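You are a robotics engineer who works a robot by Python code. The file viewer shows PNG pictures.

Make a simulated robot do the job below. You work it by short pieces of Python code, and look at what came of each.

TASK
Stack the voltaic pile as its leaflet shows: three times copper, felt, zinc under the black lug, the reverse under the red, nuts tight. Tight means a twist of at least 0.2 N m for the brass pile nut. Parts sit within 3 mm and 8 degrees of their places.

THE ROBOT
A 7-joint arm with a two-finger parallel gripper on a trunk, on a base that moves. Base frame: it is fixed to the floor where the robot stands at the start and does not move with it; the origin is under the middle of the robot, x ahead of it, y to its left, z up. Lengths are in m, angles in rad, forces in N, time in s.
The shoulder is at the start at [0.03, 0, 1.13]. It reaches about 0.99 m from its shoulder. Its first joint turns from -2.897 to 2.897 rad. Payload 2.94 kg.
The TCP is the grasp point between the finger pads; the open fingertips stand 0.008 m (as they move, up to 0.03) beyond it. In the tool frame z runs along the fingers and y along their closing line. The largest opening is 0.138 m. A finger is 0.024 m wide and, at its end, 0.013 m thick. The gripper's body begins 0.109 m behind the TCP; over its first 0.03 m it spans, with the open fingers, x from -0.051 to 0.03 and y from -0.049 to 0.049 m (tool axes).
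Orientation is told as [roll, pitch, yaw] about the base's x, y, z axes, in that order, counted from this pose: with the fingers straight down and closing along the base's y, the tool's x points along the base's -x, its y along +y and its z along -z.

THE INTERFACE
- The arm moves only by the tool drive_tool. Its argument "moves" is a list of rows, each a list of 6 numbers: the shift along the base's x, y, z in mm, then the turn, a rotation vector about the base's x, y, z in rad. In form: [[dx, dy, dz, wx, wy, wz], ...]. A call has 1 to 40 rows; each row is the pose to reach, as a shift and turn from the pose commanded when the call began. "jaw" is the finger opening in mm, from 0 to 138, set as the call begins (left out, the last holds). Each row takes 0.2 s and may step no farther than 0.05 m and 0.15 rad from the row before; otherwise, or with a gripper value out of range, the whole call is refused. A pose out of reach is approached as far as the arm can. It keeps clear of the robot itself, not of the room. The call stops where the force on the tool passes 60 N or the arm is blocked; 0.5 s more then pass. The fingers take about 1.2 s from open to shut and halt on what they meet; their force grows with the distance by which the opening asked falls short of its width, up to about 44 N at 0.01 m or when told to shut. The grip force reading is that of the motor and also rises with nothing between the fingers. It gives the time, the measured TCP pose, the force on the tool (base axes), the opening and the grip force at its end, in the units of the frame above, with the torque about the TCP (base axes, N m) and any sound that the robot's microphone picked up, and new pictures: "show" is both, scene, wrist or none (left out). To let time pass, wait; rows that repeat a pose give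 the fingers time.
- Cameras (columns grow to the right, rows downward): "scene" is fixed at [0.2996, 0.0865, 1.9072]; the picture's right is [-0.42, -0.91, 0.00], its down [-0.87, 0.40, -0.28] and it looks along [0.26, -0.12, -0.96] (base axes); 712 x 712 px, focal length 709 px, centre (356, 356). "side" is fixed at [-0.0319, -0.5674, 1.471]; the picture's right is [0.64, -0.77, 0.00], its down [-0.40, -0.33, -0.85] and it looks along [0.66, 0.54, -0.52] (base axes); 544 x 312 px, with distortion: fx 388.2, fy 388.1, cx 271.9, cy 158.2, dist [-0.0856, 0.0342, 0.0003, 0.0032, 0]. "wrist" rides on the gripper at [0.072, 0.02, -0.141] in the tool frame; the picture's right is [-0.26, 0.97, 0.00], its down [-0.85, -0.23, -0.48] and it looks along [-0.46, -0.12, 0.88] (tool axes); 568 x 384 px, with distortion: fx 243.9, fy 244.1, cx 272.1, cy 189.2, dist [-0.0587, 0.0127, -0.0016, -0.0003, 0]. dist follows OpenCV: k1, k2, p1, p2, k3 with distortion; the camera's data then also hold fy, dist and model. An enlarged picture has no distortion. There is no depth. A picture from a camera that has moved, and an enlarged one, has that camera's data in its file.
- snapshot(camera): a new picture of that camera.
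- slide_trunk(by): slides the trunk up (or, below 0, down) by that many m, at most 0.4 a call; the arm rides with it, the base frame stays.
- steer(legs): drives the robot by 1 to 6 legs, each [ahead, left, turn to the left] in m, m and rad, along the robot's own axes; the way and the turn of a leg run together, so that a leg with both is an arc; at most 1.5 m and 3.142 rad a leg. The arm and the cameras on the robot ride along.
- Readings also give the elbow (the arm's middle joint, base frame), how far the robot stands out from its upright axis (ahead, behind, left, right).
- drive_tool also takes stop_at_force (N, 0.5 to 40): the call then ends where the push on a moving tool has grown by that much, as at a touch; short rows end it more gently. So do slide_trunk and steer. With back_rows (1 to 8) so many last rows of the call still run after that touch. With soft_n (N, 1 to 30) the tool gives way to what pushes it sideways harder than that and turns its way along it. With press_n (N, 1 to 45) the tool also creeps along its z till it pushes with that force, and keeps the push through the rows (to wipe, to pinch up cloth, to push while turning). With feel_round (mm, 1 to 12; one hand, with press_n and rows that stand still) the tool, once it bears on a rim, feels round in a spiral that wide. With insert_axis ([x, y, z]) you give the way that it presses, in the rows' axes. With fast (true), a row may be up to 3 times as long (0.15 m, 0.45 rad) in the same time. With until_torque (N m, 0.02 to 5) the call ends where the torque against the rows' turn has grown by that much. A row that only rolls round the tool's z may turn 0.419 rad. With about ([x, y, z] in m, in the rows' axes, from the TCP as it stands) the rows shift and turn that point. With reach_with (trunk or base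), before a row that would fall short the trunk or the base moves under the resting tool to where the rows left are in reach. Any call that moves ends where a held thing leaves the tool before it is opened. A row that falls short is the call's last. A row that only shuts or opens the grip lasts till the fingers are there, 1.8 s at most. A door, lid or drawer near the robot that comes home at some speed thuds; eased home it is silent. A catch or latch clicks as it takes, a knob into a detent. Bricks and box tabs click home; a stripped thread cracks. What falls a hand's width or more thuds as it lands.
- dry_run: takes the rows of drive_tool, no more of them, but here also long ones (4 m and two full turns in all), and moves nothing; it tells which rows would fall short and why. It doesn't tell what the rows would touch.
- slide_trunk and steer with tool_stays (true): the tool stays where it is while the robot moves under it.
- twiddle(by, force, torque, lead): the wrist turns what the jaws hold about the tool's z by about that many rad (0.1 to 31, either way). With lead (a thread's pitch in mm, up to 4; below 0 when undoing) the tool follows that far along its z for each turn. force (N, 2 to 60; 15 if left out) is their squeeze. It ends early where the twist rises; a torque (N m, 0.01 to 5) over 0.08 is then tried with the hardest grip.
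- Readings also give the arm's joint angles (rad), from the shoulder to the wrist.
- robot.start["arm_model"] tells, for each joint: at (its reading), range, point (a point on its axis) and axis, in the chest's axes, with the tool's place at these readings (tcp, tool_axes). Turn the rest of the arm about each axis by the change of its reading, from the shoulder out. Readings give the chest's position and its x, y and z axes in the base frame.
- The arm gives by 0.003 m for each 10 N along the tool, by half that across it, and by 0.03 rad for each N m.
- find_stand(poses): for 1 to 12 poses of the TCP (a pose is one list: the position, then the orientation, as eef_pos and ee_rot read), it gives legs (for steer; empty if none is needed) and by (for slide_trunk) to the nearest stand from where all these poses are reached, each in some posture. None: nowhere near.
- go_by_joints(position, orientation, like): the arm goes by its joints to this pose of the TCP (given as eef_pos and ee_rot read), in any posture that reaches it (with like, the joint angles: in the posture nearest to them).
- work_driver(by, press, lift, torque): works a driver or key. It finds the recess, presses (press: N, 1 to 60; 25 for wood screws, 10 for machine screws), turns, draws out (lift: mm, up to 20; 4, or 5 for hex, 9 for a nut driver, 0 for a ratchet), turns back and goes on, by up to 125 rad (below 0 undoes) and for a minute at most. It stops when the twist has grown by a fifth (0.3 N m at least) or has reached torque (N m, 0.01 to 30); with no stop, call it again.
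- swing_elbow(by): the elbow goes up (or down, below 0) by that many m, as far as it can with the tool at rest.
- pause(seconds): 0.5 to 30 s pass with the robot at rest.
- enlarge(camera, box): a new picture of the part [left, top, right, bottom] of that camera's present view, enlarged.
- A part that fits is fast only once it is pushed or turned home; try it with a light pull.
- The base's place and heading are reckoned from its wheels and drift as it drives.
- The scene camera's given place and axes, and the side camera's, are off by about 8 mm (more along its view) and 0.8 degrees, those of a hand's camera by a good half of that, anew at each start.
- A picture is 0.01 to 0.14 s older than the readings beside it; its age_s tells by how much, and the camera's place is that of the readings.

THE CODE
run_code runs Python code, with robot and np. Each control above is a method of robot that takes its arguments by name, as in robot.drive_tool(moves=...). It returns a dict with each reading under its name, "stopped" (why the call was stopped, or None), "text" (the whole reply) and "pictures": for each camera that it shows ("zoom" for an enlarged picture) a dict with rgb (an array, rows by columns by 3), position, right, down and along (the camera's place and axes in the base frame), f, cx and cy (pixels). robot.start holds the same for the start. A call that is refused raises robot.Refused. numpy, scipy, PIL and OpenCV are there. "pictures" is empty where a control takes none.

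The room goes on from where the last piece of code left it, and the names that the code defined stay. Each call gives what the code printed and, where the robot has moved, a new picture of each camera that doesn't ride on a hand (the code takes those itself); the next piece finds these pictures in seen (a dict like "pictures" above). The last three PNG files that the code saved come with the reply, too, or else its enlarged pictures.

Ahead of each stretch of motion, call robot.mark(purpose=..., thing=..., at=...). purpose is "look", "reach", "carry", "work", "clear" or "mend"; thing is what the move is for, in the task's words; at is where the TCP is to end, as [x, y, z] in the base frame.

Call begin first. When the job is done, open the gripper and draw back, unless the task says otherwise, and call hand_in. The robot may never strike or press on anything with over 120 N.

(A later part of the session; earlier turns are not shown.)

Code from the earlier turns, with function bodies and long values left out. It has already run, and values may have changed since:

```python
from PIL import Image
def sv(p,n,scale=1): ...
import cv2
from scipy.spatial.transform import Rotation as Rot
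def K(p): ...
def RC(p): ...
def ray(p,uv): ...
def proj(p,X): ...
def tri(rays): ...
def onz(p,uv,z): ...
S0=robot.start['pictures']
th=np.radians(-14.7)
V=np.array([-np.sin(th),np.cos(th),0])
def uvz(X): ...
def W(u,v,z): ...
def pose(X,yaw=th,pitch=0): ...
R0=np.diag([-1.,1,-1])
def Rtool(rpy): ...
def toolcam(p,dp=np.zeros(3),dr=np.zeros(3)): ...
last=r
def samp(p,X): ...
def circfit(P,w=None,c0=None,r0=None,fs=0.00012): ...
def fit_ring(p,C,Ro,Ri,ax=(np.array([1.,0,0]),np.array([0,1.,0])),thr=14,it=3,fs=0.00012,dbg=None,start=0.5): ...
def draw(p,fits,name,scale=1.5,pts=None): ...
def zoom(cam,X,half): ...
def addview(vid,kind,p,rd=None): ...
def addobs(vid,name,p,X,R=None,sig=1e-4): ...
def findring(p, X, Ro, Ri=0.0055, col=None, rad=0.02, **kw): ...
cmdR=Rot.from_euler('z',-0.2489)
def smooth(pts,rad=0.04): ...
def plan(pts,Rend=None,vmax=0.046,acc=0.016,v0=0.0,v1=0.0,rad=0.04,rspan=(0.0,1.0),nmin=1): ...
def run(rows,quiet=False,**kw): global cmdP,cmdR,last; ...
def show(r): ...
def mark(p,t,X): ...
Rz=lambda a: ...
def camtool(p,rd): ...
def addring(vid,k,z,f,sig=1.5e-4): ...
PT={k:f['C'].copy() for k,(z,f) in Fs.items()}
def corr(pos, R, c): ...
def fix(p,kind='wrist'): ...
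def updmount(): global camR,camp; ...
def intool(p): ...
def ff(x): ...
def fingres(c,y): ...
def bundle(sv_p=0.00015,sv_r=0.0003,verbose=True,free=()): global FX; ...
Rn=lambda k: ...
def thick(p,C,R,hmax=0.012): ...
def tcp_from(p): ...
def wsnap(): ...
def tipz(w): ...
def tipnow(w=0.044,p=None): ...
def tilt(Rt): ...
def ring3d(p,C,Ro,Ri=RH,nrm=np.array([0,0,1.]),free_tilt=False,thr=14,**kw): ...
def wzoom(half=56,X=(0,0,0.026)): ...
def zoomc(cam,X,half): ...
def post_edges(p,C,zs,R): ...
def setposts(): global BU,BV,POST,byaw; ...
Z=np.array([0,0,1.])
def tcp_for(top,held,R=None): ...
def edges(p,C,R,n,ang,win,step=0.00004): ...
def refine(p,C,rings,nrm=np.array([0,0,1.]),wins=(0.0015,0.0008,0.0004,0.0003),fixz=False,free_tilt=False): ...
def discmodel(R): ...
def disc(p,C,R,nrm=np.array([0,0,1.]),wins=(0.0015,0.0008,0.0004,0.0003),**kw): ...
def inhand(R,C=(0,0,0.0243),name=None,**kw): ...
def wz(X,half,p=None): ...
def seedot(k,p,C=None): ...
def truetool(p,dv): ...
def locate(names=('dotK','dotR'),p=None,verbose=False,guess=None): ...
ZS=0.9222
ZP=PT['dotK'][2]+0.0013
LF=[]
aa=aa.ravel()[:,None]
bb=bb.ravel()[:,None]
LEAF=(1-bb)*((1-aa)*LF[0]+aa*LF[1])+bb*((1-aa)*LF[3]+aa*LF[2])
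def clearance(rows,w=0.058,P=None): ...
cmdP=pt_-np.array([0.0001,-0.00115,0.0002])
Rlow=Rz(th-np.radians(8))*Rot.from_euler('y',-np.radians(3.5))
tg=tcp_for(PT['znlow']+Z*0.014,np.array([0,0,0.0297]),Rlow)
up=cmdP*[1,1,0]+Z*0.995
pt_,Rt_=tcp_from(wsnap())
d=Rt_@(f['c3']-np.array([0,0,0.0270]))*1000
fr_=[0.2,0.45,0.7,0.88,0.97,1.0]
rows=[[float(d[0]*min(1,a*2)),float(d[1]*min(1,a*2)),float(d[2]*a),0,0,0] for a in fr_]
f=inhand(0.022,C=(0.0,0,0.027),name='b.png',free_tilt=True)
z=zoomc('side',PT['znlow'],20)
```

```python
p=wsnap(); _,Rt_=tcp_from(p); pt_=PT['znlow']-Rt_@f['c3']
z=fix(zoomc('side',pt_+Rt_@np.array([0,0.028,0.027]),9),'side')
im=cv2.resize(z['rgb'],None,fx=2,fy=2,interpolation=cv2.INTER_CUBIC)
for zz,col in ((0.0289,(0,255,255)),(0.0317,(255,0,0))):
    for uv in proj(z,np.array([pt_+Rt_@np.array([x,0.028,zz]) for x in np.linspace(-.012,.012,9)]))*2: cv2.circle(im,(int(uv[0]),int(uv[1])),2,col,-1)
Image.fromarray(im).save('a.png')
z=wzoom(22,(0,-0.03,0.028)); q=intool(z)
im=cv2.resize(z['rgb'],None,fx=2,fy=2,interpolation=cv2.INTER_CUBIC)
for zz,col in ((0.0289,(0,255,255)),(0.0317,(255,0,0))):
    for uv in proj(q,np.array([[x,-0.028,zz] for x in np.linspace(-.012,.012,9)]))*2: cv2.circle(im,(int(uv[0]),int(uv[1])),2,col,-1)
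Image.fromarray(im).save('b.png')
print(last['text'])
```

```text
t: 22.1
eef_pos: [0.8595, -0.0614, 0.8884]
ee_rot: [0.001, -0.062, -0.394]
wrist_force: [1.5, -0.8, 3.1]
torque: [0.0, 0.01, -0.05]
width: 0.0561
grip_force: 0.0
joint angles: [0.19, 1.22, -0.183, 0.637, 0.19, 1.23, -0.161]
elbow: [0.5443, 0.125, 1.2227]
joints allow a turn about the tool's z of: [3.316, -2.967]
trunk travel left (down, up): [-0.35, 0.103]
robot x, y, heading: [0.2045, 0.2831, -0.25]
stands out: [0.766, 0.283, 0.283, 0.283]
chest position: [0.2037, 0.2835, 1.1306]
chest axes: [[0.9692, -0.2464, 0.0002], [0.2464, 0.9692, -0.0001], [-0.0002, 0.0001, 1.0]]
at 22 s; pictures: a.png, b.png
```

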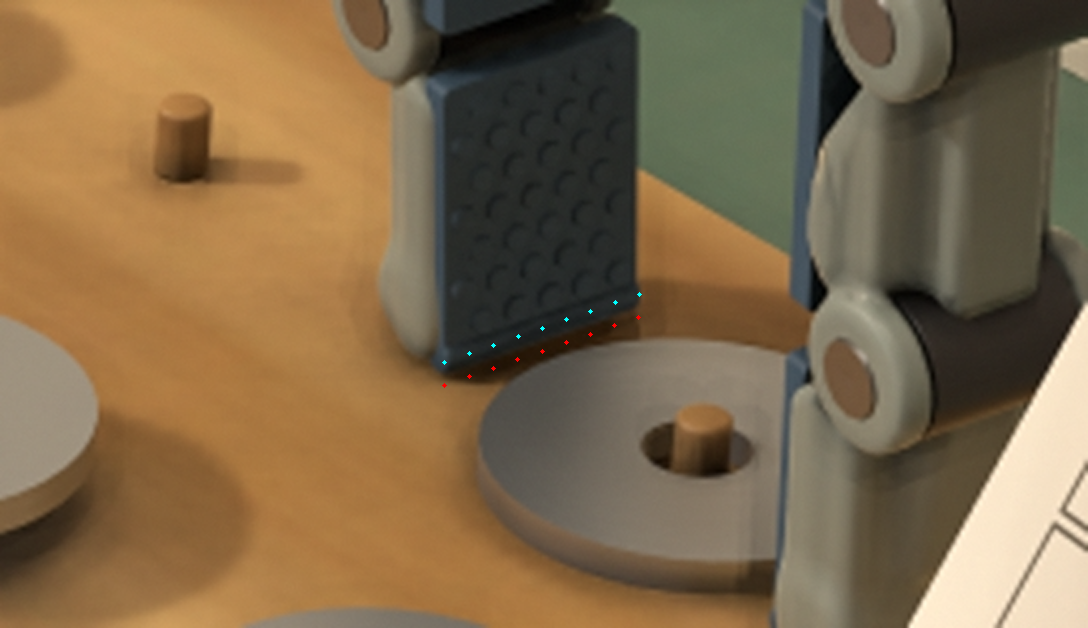

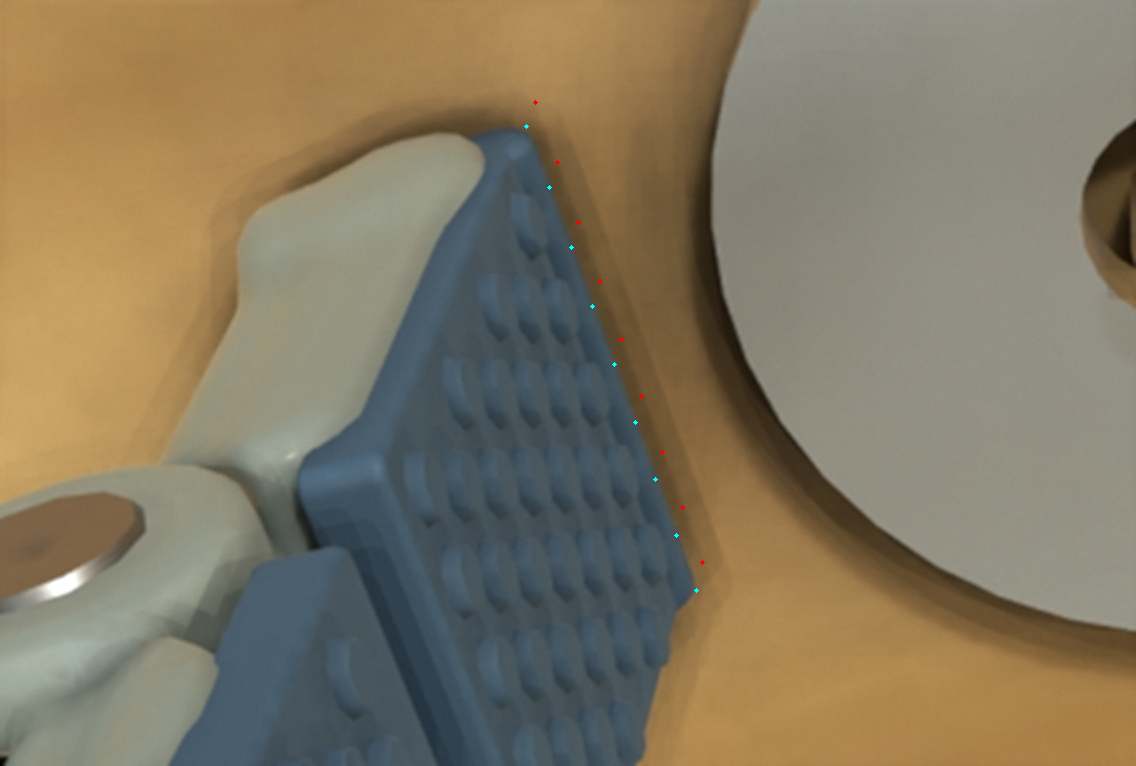

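```python
TIP=0.0323
mark('reach','zinc disc',cmdP+Z*0.0015)
r=run([[0,0,1.5,0,0,0]]*4,jaw=38)
f=inhand(0.022,C=(0.0,0,0.029),name='b.png',free_tilt=True); print(f['c3']*1000,f['nrm'],f['good'])
z=zoomc('side',PT['znlow']+V*0.01,12); sv(z,'c.png',2)
```

```text
t=22.9 uvz=[0.8481 0.1593 0.8892] err_mm=[ 1.2 -0.2  1.2] rerr=[-0.    -0.003  0.002] F=[0.0, 0.3, 2.6] T=[0.03, 0.0, -0.02] w=0.0423 g=16.3 chest=1.1305 stop=None {'mean force': [0.19, 0.44, 1.26], "joints allow a turn about the tool's z of": [3.316, -2.967]}
[ 0.0018 -0.1532 29.0181] [-0.0659 -0.0003 -0.9978] [60, 45, 120, 47]
at 23 s; pictures: scene, side, b.png, c.png
```

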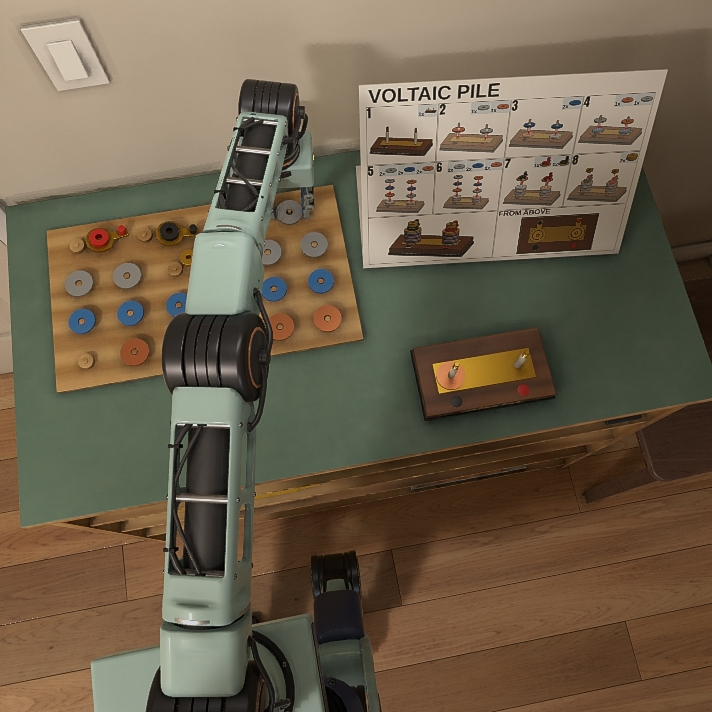

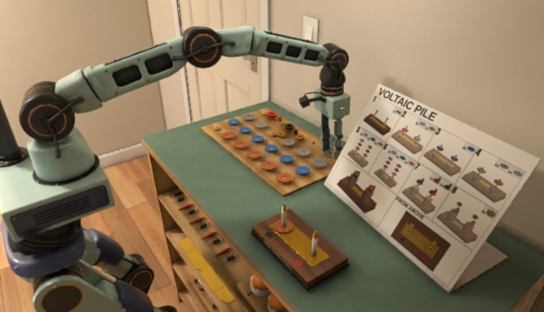

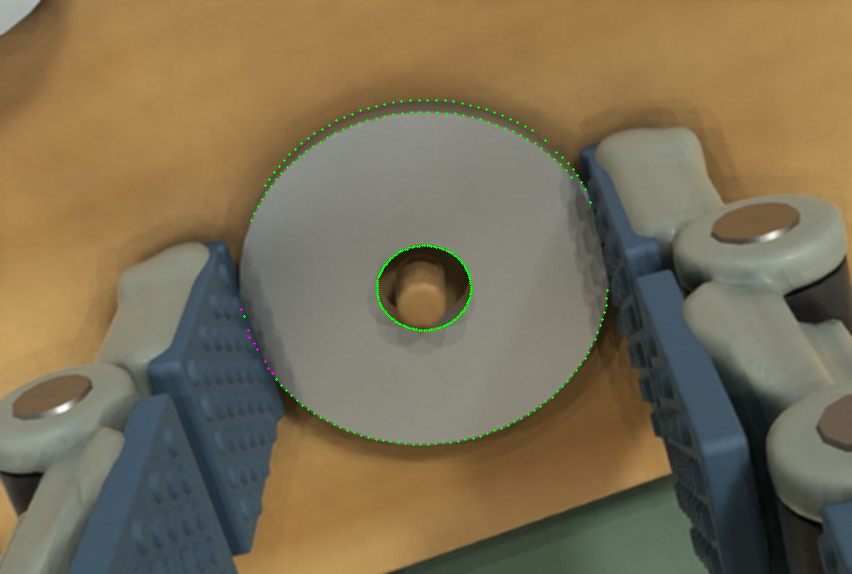

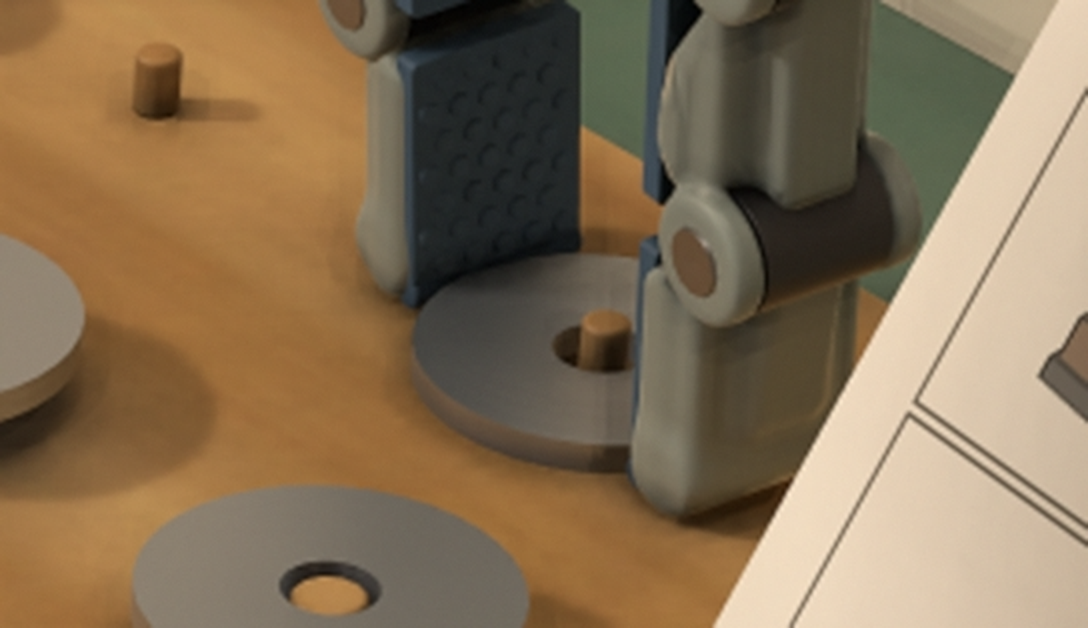

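```python
mark('carry','zinc disc',cmdP+Z*0.007)
r=run([[0,0,2.5,0,0,0],[0,0,7,0,0,0]])
f=inhand(0.022,C=(0.0,0,0.029),name='b.png',free_tilt=True); print(f['c3']*1000,f['nrm'],f['good'])
```

```text
t=23.7 uvz=[0.8475 0.1603 0.8954] err_mm=[0.8 0.9 0.4] rerr=[ 0.001 -0.001  0.002] F=[0.2, -0.3, 0.2] T=[-0.02, -0.01, 0.04] w=0.0423 g=15.0 chest=1.1304 stop=None {"joints allow a turn about the tool's z of": [3.316, -2.967]}
[-0.0047 -0.1235 29.0185] [-0.0657  0.0002 -0.9978] [58, 48, 115, 48]
at 24 s; pictures: scene, side, b.png
```

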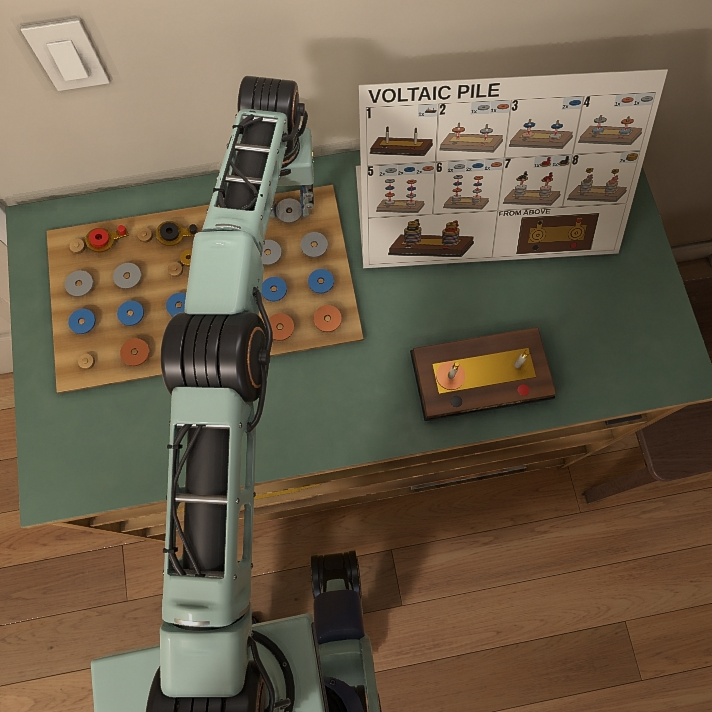

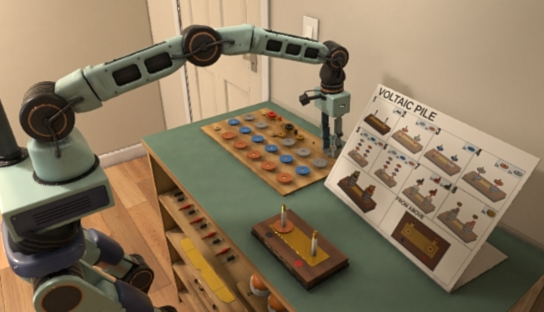

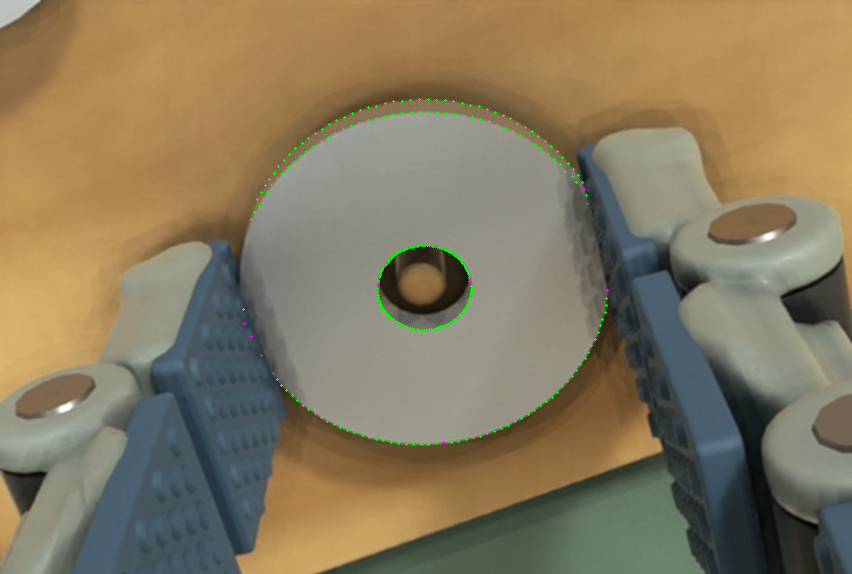

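```python
held=f['c3'].copy()
ERR={'K':np.array([0.0,-0.0013,0.0001]),'R':np.array([0.0,-0.0013,0.0001])}
Rpl=Rz(th)*Rot.from_euler('y',-0.0667)
tg=tcp_for(POST['R']+Z*0.009,held,Rpl)-ERR['R']
rows=plan([cmdP+Z*0.07,W(0.67,0.16,0.995),tg+Z*0.03,tg],Rpl,rad=[(0.055,0.07),0.07,(0.08,0.024)],acc=0.010,rspan=(0.2,0.85))
print(np.round(rows,1)[:,:3].tolist(),clearance(rows))
mark('carry','zinc disc',tg)
r=run(rows)
pt_,Rt_=locate(verbose=True); f=inhand(0.022,C=held,name='a.png',free_tilt=True,); print(f['c3']*1000,f['nrm'],f['good'],Rt_@f['nrm'])
print('disc-post uvz mm',uvz(pt_+Rt_@f['c3']-POST['R'])*1000,'tcp-cmd',(pt_-cmdP)*1000,tilt(Rt_))
sv(wsnap(),'b.png',2)
```

```text
[[0.0, 0.0, 5.7], [-0.2, 0.1, 21.2], [-6.7, 1.8, 45.4], [-30.7, 8.2, 69.7], [-71.3, 19.0, 82.5], [-114.9, 30.2, 90.1], [-159.7, 29.7, 96.9], [-200.0, 9.6, 101.4], [-231.6, -23.2, 103.4], [-261.8, -57.4, 105.1], [-292.0, -91.6, 106.8], [-322.2, -125.8, 108.5], [-351.4, -158.9, 110.0], [-374.7, -185.2, 108.2], [-390.6, -203.3, 101.0], [-395.7, -209.1, 88.4], [-395.7, -209.1, 82.7]] (np.float64(0.0468), (1, 3))
t=27.5 uvz=[ 0.5161 -0.1432  0.9771] err_mm=[-1.   0.4 -0.6] rerr=[ 0.     0.002 -0.005] F=[0.1, 0.0, -0.3] T=[0.03, 0.02, 0.0] w=0.0423 g=14.9 chest=1.1298 stop=None {"joints allow a turn about the tool's z of": [4.538, -2.618]}
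   dotK [94] True
   dotR [100] True
   dv [-0.304  -0.0195 -0.0733 -0.0773  0.755  -1.5574] res [ 0.1  0.4 -0.2 -0.4]
[-0.0516 -0.1443 29.247 ] [-0.0649 -0.0002 -0.9979] [60, 46, 111, 48] [0.0014 0.0005 1.    ]
disc-post uvz mm [-1.4097  0.7332  9.2549] tcp-cmd [-1.1364 -0.183   0.5855] [-0.0003  0.0032 -0.0037]
at 28 s; pictures: scene, side, a.png, b.png
```

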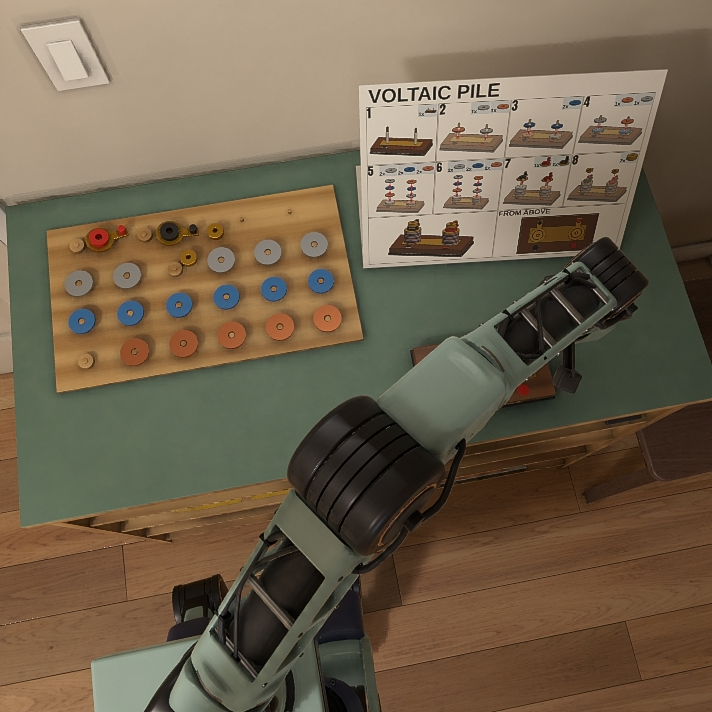

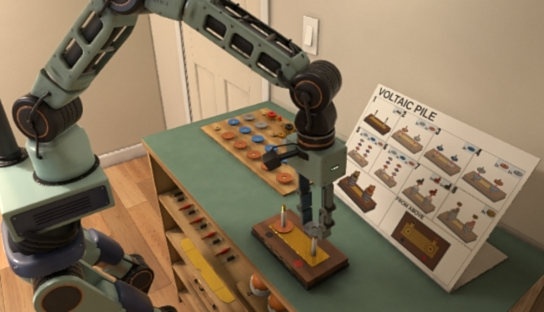

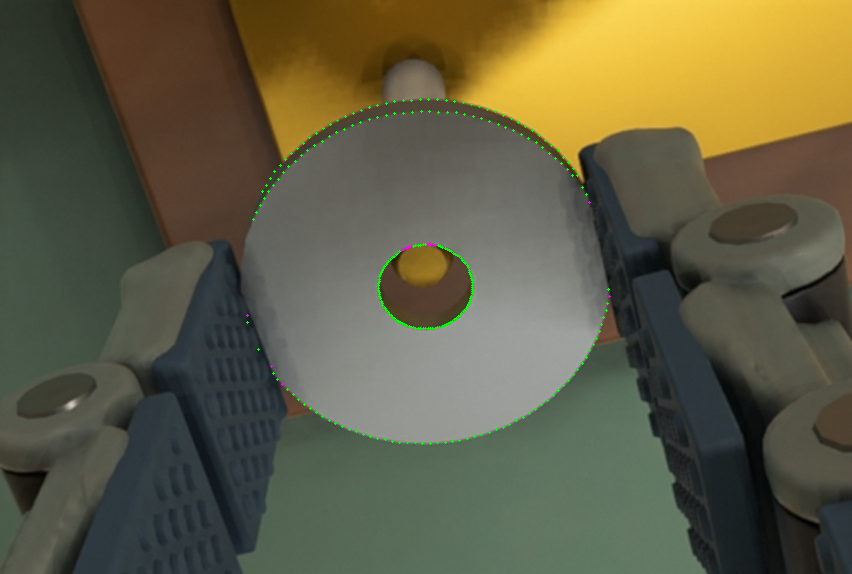

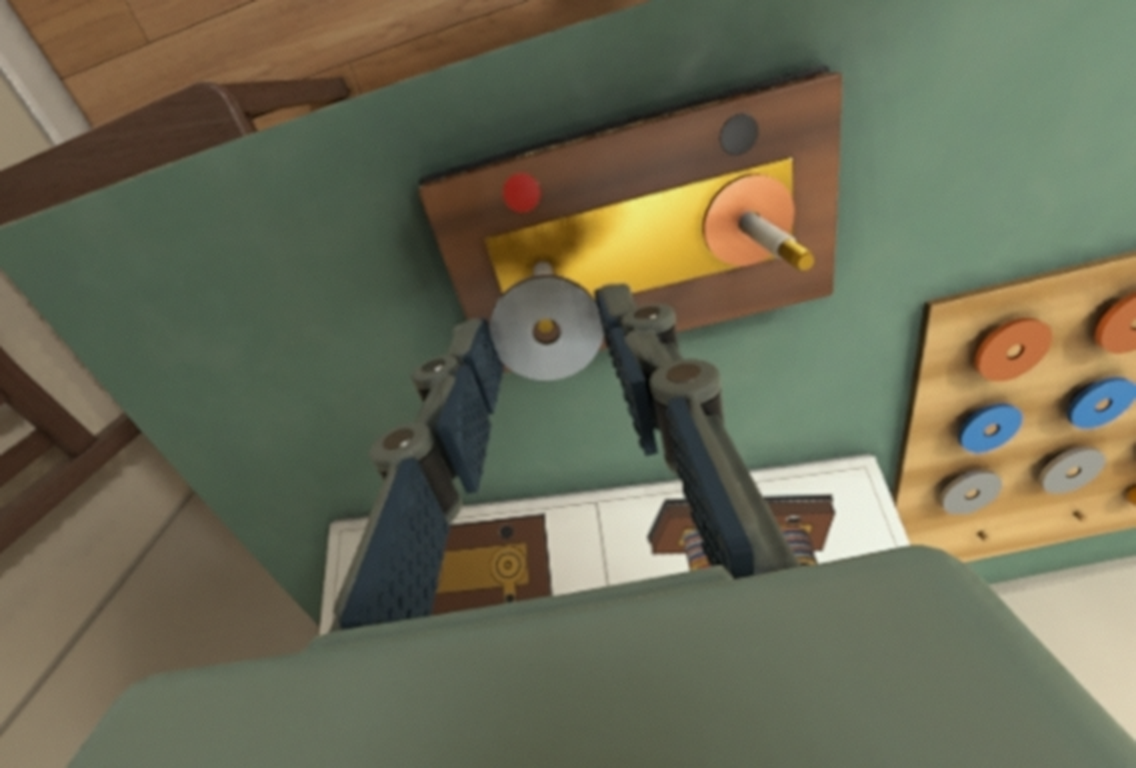

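```python
held=f['c3'].copy(); now=pt_+Rt_@held; d=POST['R']-now
dx,dy=map(float,d[:2]*1000*0.9); dz=(ZS+0.002+0.004-now[2])*1000
rows=[[dx,dy,-1.5,0,0,0]]+[[dx,dy,float(zz),0,0,0] for zz in np.linspace(-1.5,dz,5)[1:]]
mark('carry','zinc disc',cmdP+np.array(rows[-1][:3])/1000)
r=run(rows,stop_at_force=4)
pt_,Rt_=locate(verbose=True); f=inhand(0.022,C=held,name='a.png',free_tilt=True); print(f['c3']*1000,f['good'])
print('disc-post uvz mm',uvz(pt_+Rt_@f['c3']-POST['R'])*1000,'tcp-cmd',(pt_-cmdP)*1000,tilt(Rt_))
```

```text
t=28.9 uvz=[ 0.5191 -0.1431  0.956 ] err_mm=[ 0.9  0.8 -0.8] rerr=[-0.001  0.003 -0.004] F=[-0.6, -1.1, -1.1] T=[0.01, 0.0, 0.04] w=0.0423 g=14.6 chest=1.1298 stop=None {"joints allow a turn about the tool's z of": [4.538, -2.618]}
   dotK [96] True
   dotR [96] True
   dv [-0.1111 -0.1798 -0.0091 -0.1764  0.5583 -2.3504] res [ 0.1  0.4 -0.1 -0.5]
[ 0.0192 -0.1397 29.1108] [60, 43, 87, 48]
disc-post uvz mm [  0.5254  -0.3506 -11.2782] tcp-cmd [-0.5568 -0.7974  0.862 ] [ 0.0001  0.0021 -0.0044]
at 29 s; pictures: scene, side, a.png
```

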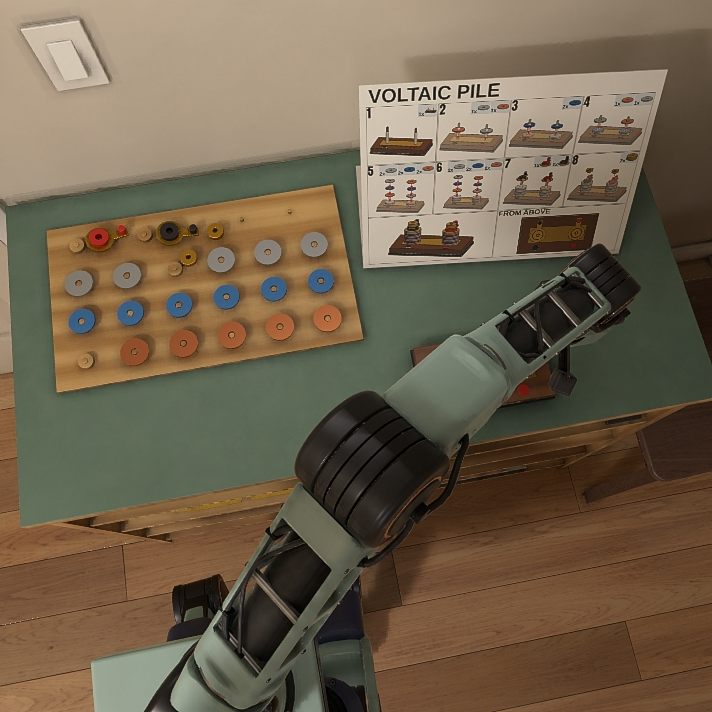

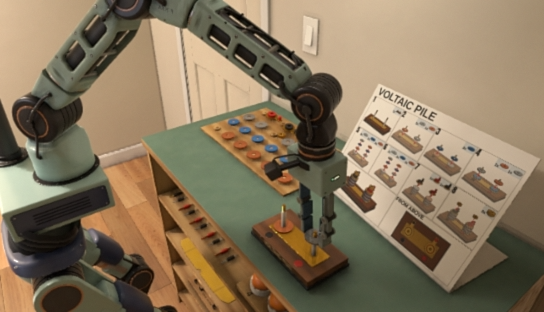

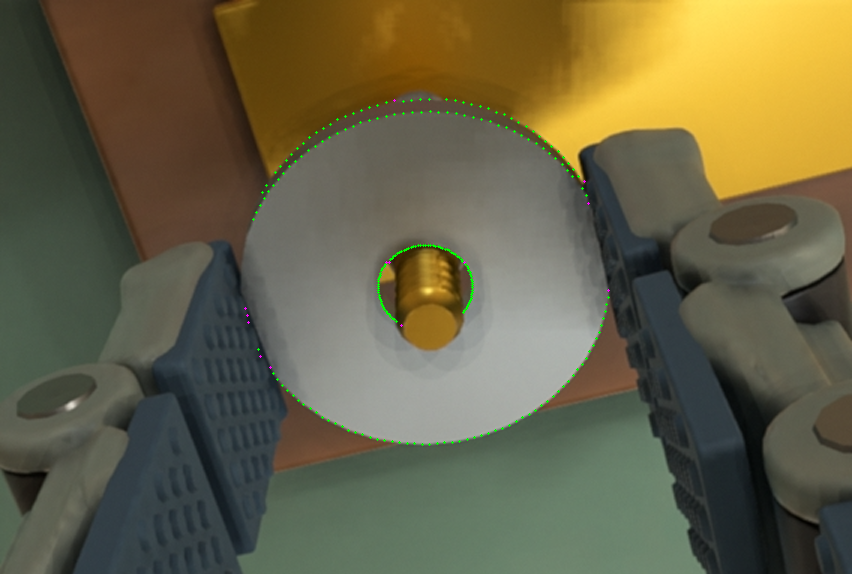

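```python
DOWN={'K':[np.array([0.00012,-0.00115,0.0002])],'R':[pt_-cmdP]}
held=f['c3']; now=pt_+Rt_@held; d=POST['R']-now; dx,dy=map(float,d[:2]*1000*0.7)
dz=(ZP+0.0007+0.004-now[2])*1000
zs=[-1.5,-4.5]+list(np.linspace(-4.5,dz+2,10)[1:])+[dz]
rows=[[dx,dy,float(zz),0,0,0] for zz in zs]; print(np.round(zs,1))
mark('carry','zinc disc',cmdP+np.array(rows[-1][:3])/1000)
r=run(rows,stop_at_force=4)
pt_,Rt_=locate(verbose=True); sv(wzoom(44),'a.png',1.5)
print('disc-post uvz mm',uvz(pt_+Rt_@held-POST['R'])*1000,'tcp-cmd',(pt_-cmdP)*1000,tilt(Rt_),'bottom-plate',((pt_+Rt_@held)[2]-0.004-ZP)*1000)
```

```text
[ -1.5  -4.5  -9.1 -13.8 -18.4 -23.  -27.7 -32.3 -36.9 -41.6 -46.2 -48.2]
t=31.6 uvz=[ 0.5187 -0.1432  0.908 ] err_mm=[ 0.8  0.5 -0.6] rerr=[ 0.001  0.004 -0.003] F=[-0.1, -0.3, -0.3] T=[0.04, 0.02, 0.0] w=0.0423 g=14.9 chest=1.1298 stop=None {"joints allow a turn about the tool's z of": [4.538, -2.618]}
   dotK [99] True
   dotR [113] True
   dv [-0.6115 -0.6159  0.1981 -0.2472  0.8378 -1.0441] res [ 0.   0.3 -0.1 -0.3]
disc-post uvz mm [  0.1561  -0.5992 -58.7028] tcp-cmd [-0.6796 -1.2731  1.6215] [ 0.0001  0.0022 -0.005 ] bottom-plate 1.4592445107912688
at 32 s; pictures: scene, side, a.png
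```

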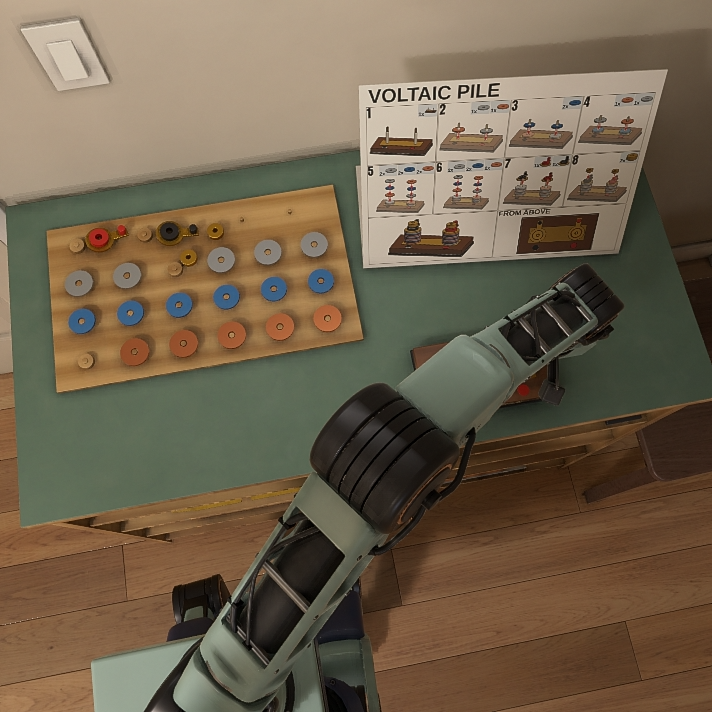

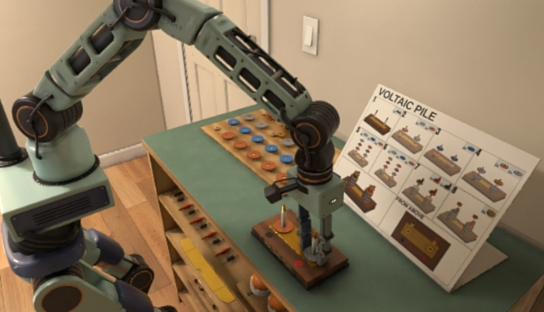

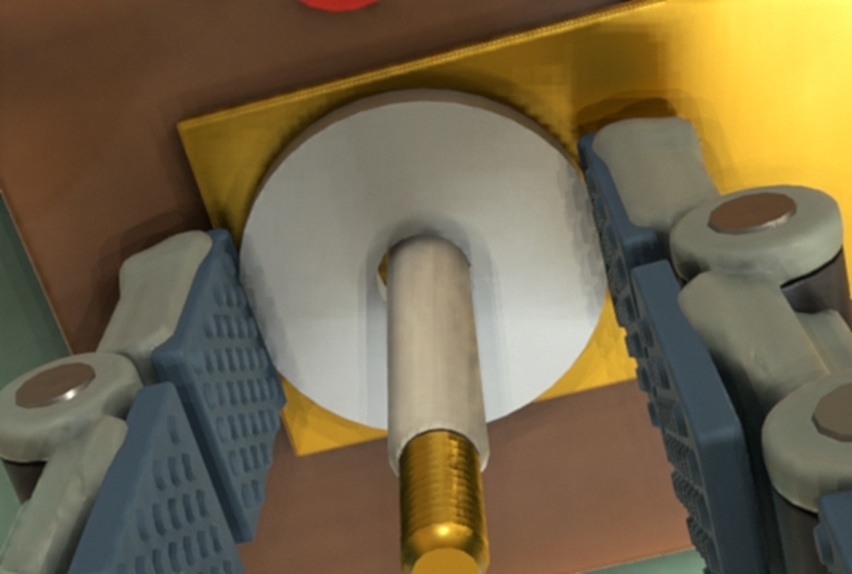

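```python
EB=np.array([0.0003,-0.0012,0.0])
POSTPTS=np.array([POST[k]-Z*h for k in 'KR' for h in np.arange(0,0.066,0.004)])
def dense(rows,n=4):
    A=np.vstack([np.zeros(6),rows]); t=np.linspace(0,len(rows),len(rows)*n+1)
    return np.c_[[np.interp(t,np.arange(len(A)),A[:,i]) for i in range(6)]].T
def release(thing,jaw=56):
    mark('clear',thing,cmdP); return run([[0,0,0,0,0,0]],jaw=jaw,quiet=True)
NAME={'c':'copper disc','f':'felt disc','z':'zinc disc'}
def reach_rows(tg,Rg,via=None,zup=0.988,app=0.04):
    up=cmdP*[1,1,0]+Z*zup
    pts=[up]+([via] if via is not None else [])+[tg+Z*app,tg]
    rad=[(0.03,0.06)]+([0.07] if via is not None else [])+[(0.08,app-0.012)]
    return plan(pts,Rg,rad=rad,acc=0.010,rspan=(0.2,0.8))
def reach(k,Rg=None,via=None):
    global EB
    Rg=Rg or Rz(th); tg=tcp_for(PT[k],np.array([0,0,0.0265]),Rg)-EB
    rows=reach_rows(tg,Rg,via); cl=clearance(dense(rows)); cp=clearance(dense(rows),P=POSTPTS,w=0.056)
    # fingers only (the post stands between them at first)
    m=9
    for r_ in dense(rows):
        pt=cmdP+r_[:3]/1000; Q=(POSTPTS-pt)@((Rot.from_rotvec(r_[3:])*cmdR).as_matrix()@R0); Q[:,1]=abs(Q[:,1])
        m=min(m,np.linalg.norm(np.maximum(0,np.maximum(np.array([-.015,.028,-.11])-Q,Q-np.array([.015,.052,.033]))),axis=1).min())
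    print('rows',len(rows),'leaflet',cl,'posts',round(m,4))
    assert cl[0]>0.02 and m>0.012
    mark('reach',NAME[k[0]],tg); r=run(rows); assert r['stopped'] is None
    f=inhand(Rn(k),C=(0,0,0.0265),wins=(0.003,0.0012,0.0005,0.0003),name='a.png')
    _,Rt=tcp_from(wsnap()); e=PT[k]-Rt@f['c3']-cmdP
    print('disc in tool',f['c3']*1000,f['good'],'tcp-cmd',e*1000)
    return f,e
release('zinc disc')
f,e=reach('f2')
```

```text
rows 20 leaflet (np.float64(0.1352), (42, 0)) posts 0.0073
Traceback (most recent call last):
  File "code40", line 32, in <module>
    f,e=reach('f2')
        ~~~~~^^^^^^
  File "code40", line 25, in reach
    assert cl[0]>0.02 and m>0.012
           ^^^^^^^^^^^^^^^^^^^^^^
AssertionError
at 32 s; pictures: scene, side
```

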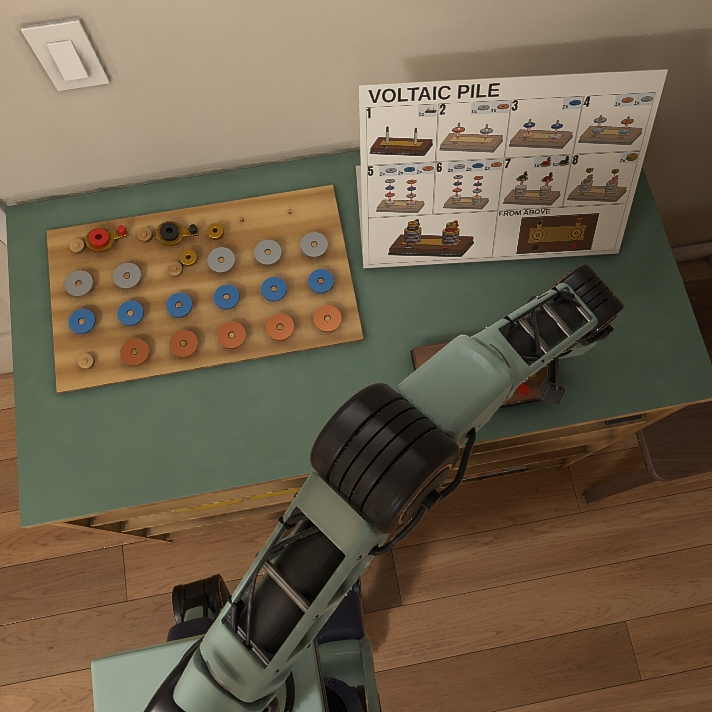

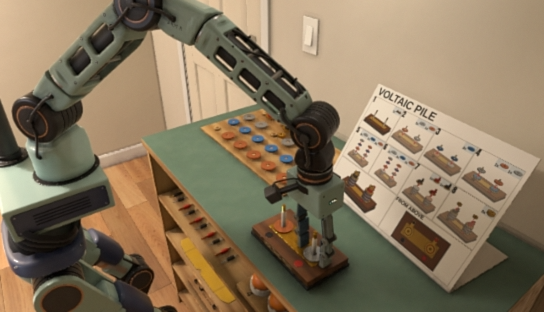

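```python
reach_rows.__defaults__=(None,1.0,0.04)
f,e=reach('f2')
```

```text
rows 20 leaflet (np.float64(0.1381), (43, 0)) posts 0.0175
t=36.5 uvz=[0.7146 0.4326 0.8948] err_mm=[ 0.6 -0.1  0.8] rerr=[ 0.002  0.003 -0.003] F=[0.0, 0.0, 0.3] T=[0.05, -0.01, 0.02] w=0.0555 g=0.0 chest=1.1318 stop=None {"joints allow a turn about the tool's z of": [3.491, -3.84]}
disc in tool [-0.5344 -0.2637 26.3132] [70, 48, 120, 50] tcp-cmd [-0.0827 -0.8979 -0.1846]
at 37 s; pictures: scene, side, a.png
```

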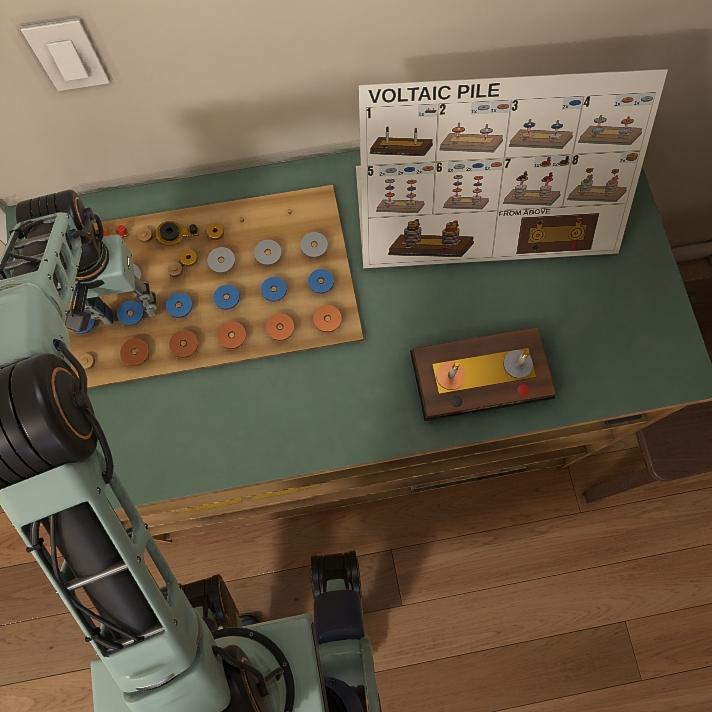

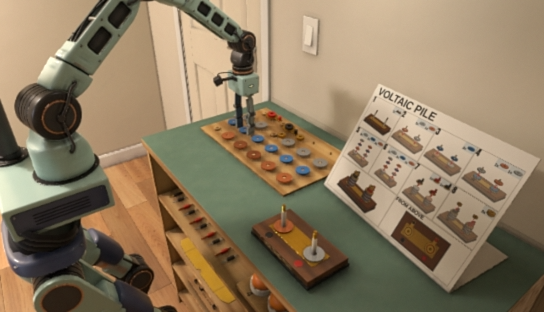

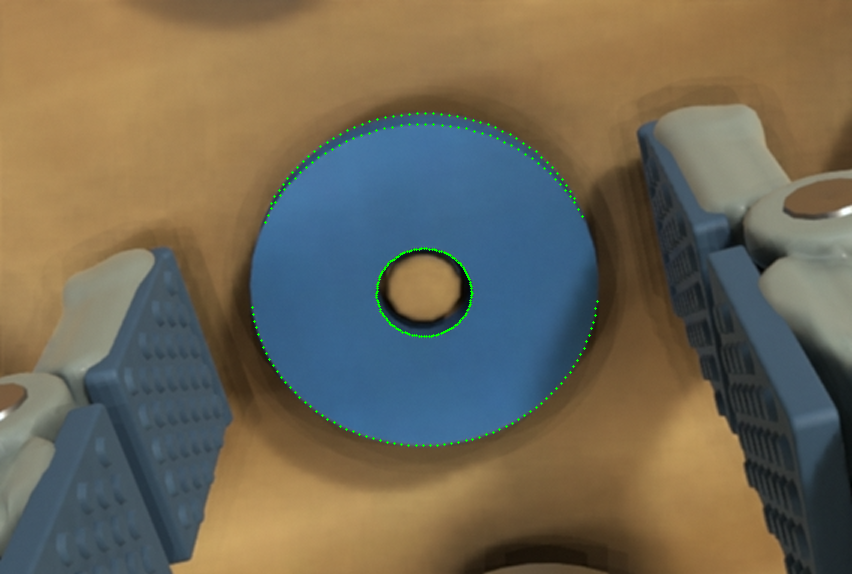

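```python
def grip(k,f):
    c=f['c3']; _,Rt=tcp_from(wsnap())
    dv=np.array([c[0] if abs(c[0])>0.0012 else 0,c[1]+0.00013 if abs(c[1])>0.0006 else 0,c[2]-0.0265 if abs(c[2]-0.0262)>0.0011 else 0]); d=Rt@dv*1000
    mark('reach',NAME[k[0]],cmdP+d/1000)
    r=run([[*map(float,d),0,0,0]]*(1 if not dv.any() else 4),jaw=Rn(k)*2000-5.5,quiet=True)
    g=inhand(Rn(k),C=c-dv,name='a.png'); print('grip',r['width'],r['grip_force'],r['wrist_force'],g['c3']*1000,g['good'])
    assert abs(r['width']-2*Rn(k))<0.002 and r['grip_force']>10
    return g['c3']
def carry(k,post,held,via=None,Rp=None):
    Rp=Rp or Rz(th)
    tg=tcp_for(POST[post]+Z*0.009,held,Rp)-np.mean(DOWN[post][-3:],0)
    pts=[cmdP+Z*0.085]+([via] if via is not None else [])+[tg+Z*0.032,tg]
    rows=plan(pts,Rp,rad=[(0.07,0.10)]+([0.07] if via is not None else [])+[(0.08,0.026)],acc=0.010,rspan=(0.2,0.8))
    cl=clearance(dense(rows),w=0.044); m=9
    for r_ in dense(rows):
        pt=cmdP+r_[:3]/1000; Q=(POSTPTS-pt)@((Rot.from_rotvec(r_[3:])*cmdR).as_matrix()@R0)
        m=min(m,np.linalg.norm(np.maximum(0,np.maximum(np.array([-.024,-.04,-.11])-Q,Q-np.array([.024,.04,held[2]+0.004]))),axis=1).min())
    print('rows',len(rows),'leaflet',cl,'posts',round(m,4)); assert cl[0]>0.02 and m>0.003
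    mark('carry',NAME[k[0]],tg); r=run(rows); assert r['stopped'] is None
    pt,Rt=locate(); f=inhand(Rn(k),C=held,name='b.png',free_tilt=True)
    print('held',f['c3']*1000,f['good'],'normal',Rt@f['nrm'],'\ndisc-post uvz',uvz(pt+Rt@f['c3']-POST[post])*1000,'tcp-cmd',(pt-cmdP)*1000,tilt(Rt))
    return pt,Rt,f['c3']
held=grip('f2',f)
pt_,Rt_,held=carry('f2','K',held)
```

```text
grip 0.041 18.8 [0.4, -0.3, -0.4] [-0.2552 -0.0713 26.1136] [49, 47, 120, 46]
rows 18 leaflet (np.float64(0.1711), (41, 0)) posts 0.0048
t=41.2 uvz=[ 0.5191 -0.0405  0.9733] err_mm=[-0.9 -0.8 -1.4] rerr=[ 0.004  0.002 -0.003] F=[-0.4, 0.0, 0.0] T=[0.02, 0.0, 0.0] w=0.041 g=18.6 chest=1.1302 stop=None {"joints allow a turn about the tool's z of": [4.538, -2.967]}
held [-0.697  -0.1591 27.2695] [61, 50, 47, 26] normal [-0.0027  0.0126  0.9999] 
disc-post uvz [ 0.0988 -0.1978  8.4278] tcp-cmd [-0.1624 -1.2316  0.786 ] [ 0.0023  0.0028 -0.0028]
at 41 s; pictures: scene, side, a.png, b.png
```

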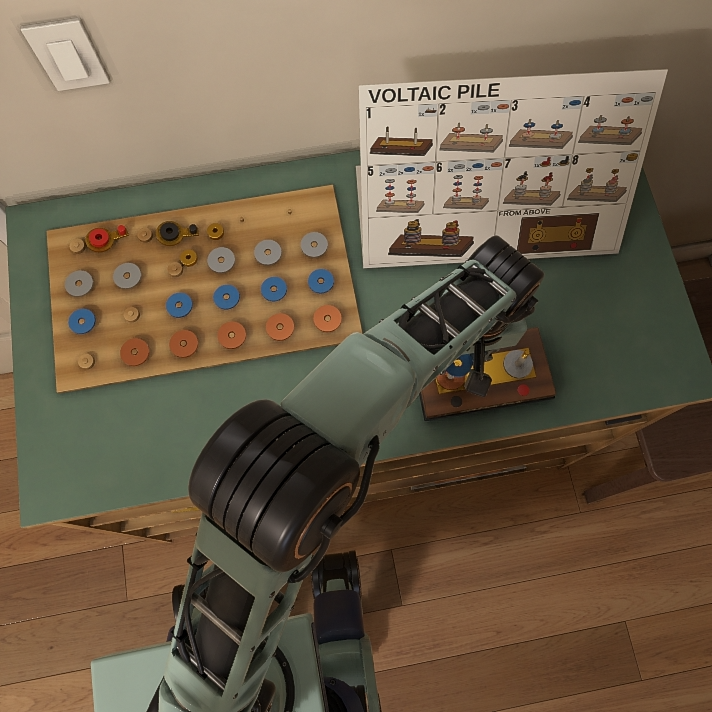

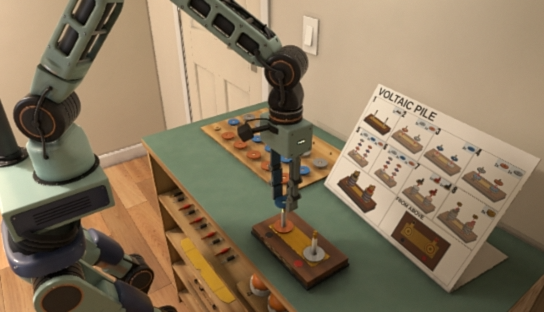

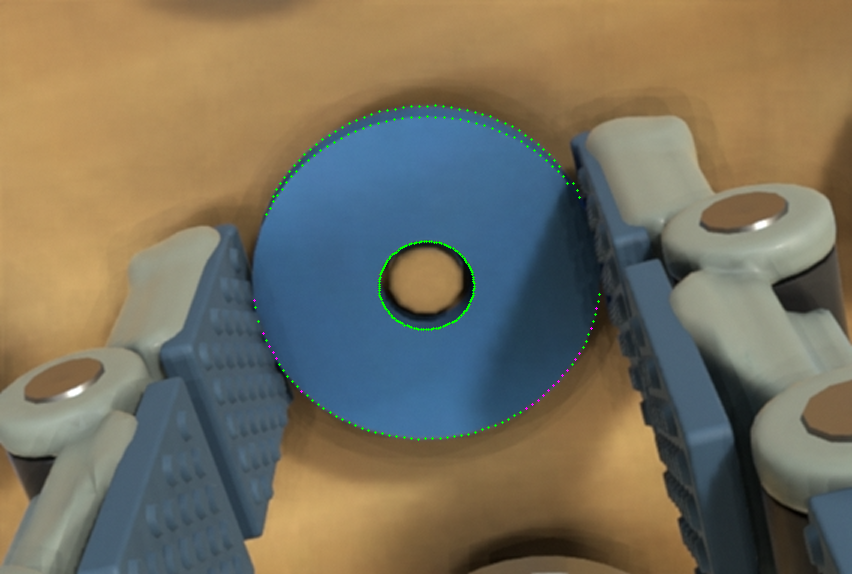

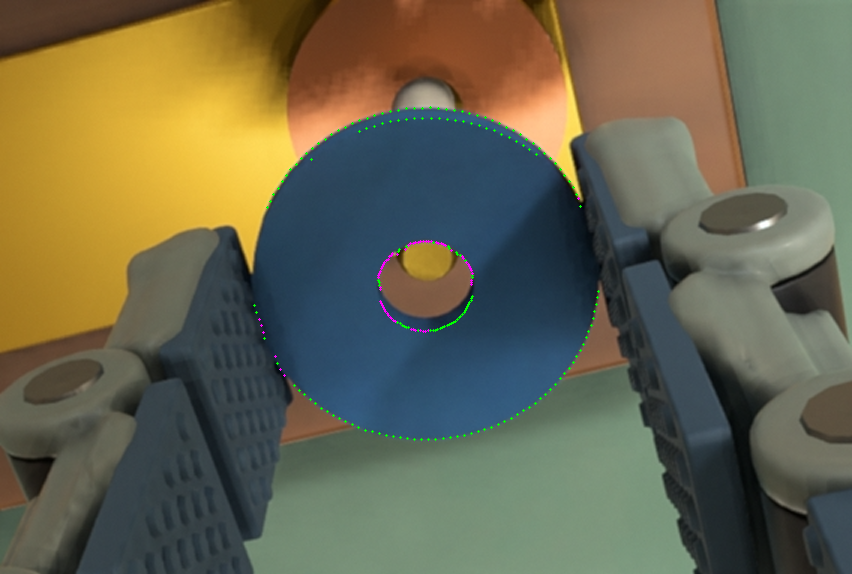

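```python
STACK={'K':['cu'],'R':['zn']}
def lower(k,post,pt,Rt,held,blend=0.6):
    now=pt+Rt@held; e_now=pt-cmdP; e_exp=blend*np.mean(DOWN[post][-3:],0)+(1-blend)*e_now
    d=POST[post]-(now-e_now+e_exp); dx,dy=map(float,d[:2]*1000)
    assert np.hypot(dx,dy)<3
    top=ZP+0.004*len(STACK[post])
    ext=max(0.004,TIP-held[2]) if not (k[0]!='f' and STACK[post][-1]=='f') else 0.004
    dz=(top+0.0005+ext-now[2])*1000
    zsh=(ZS+0.004-now[2])*1000   # lower face meets the sleeve
    z1=list(np.linspace(-1.5,zsh+2.0,int(np.ceil((-1.5-zsh-2)/5))+1))
    z2=list(np.linspace(zsh-1.0,dz+1.5,int(np.ceil((zsh-1-dz-1.5)/5))+1)) if dz<zsh-3 else []
    zs=z1+z2+[dz]
    rows=[[dx,dy,float(zz),0,0,0] for zz in zs]; print('corr',round(dx,2),round(dy,2),'dz',round(dz,1),len(rows))
    mark('carry',NAME[k[0]],cmdP+np.array(rows[-1][:3])/1000)
    P0=cmdP.copy(); r=run(rows,stop_at_force=4)
    pt2,Rt2=locate(); sv(wzoom(48),'c.png',1.3)
    gap=((pt2+Rt2@held)[2]-0.004-top)*1000
    if r['stopped'] is not None: globals()['cmdP']=np.r_[P0[:2]+d[:2],pt2[2]-e_now[2]]
    print('disc-post uvz',uvz(pt2+Rt2@held-POST[post])*1000,'tcp-cmd',(pt2-cmdP)*1000,'gap',round(gap,2))
    if r['stopped'] is None: DOWN[post].append(np.r_[(0.5*(pt2-cmdP)+0.5*e_exp)[:2],e_now[2]])
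    return gap,r
f=inhand(Rn('f2'),C=(-0.00026,-0.0001,0.0261),fixz=True); print(f['c3']*1000); held=f['c3']
gap,r=lower('f2','K',pt_,Rt_,held)
```

```text
[-0.1867 -0.127  26.1002]
corr 0.27 0.01 dz -63.0 15
t=44.5 uvz=[ 0.5204 -0.039   0.9112] err_mm=[ 0.5  0.3 -0.5] rerr=[ 0.004  0.002 -0.003] F=[0.3, -0.7, 0.7] T=[0.01, 0.0, -0.02] w=0.041 g=18.6 chest=1.1302 stop=None {"joints allow a turn about the tool's z of": [4.538, -2.967]}
disc-post uvz [ -0.1502  -0.2661 -53.4545] tcp-cmd [-0.2679 -1.4562  0.7315] gap 2.65
at 44 s; pictures: scene, side, c.png
```

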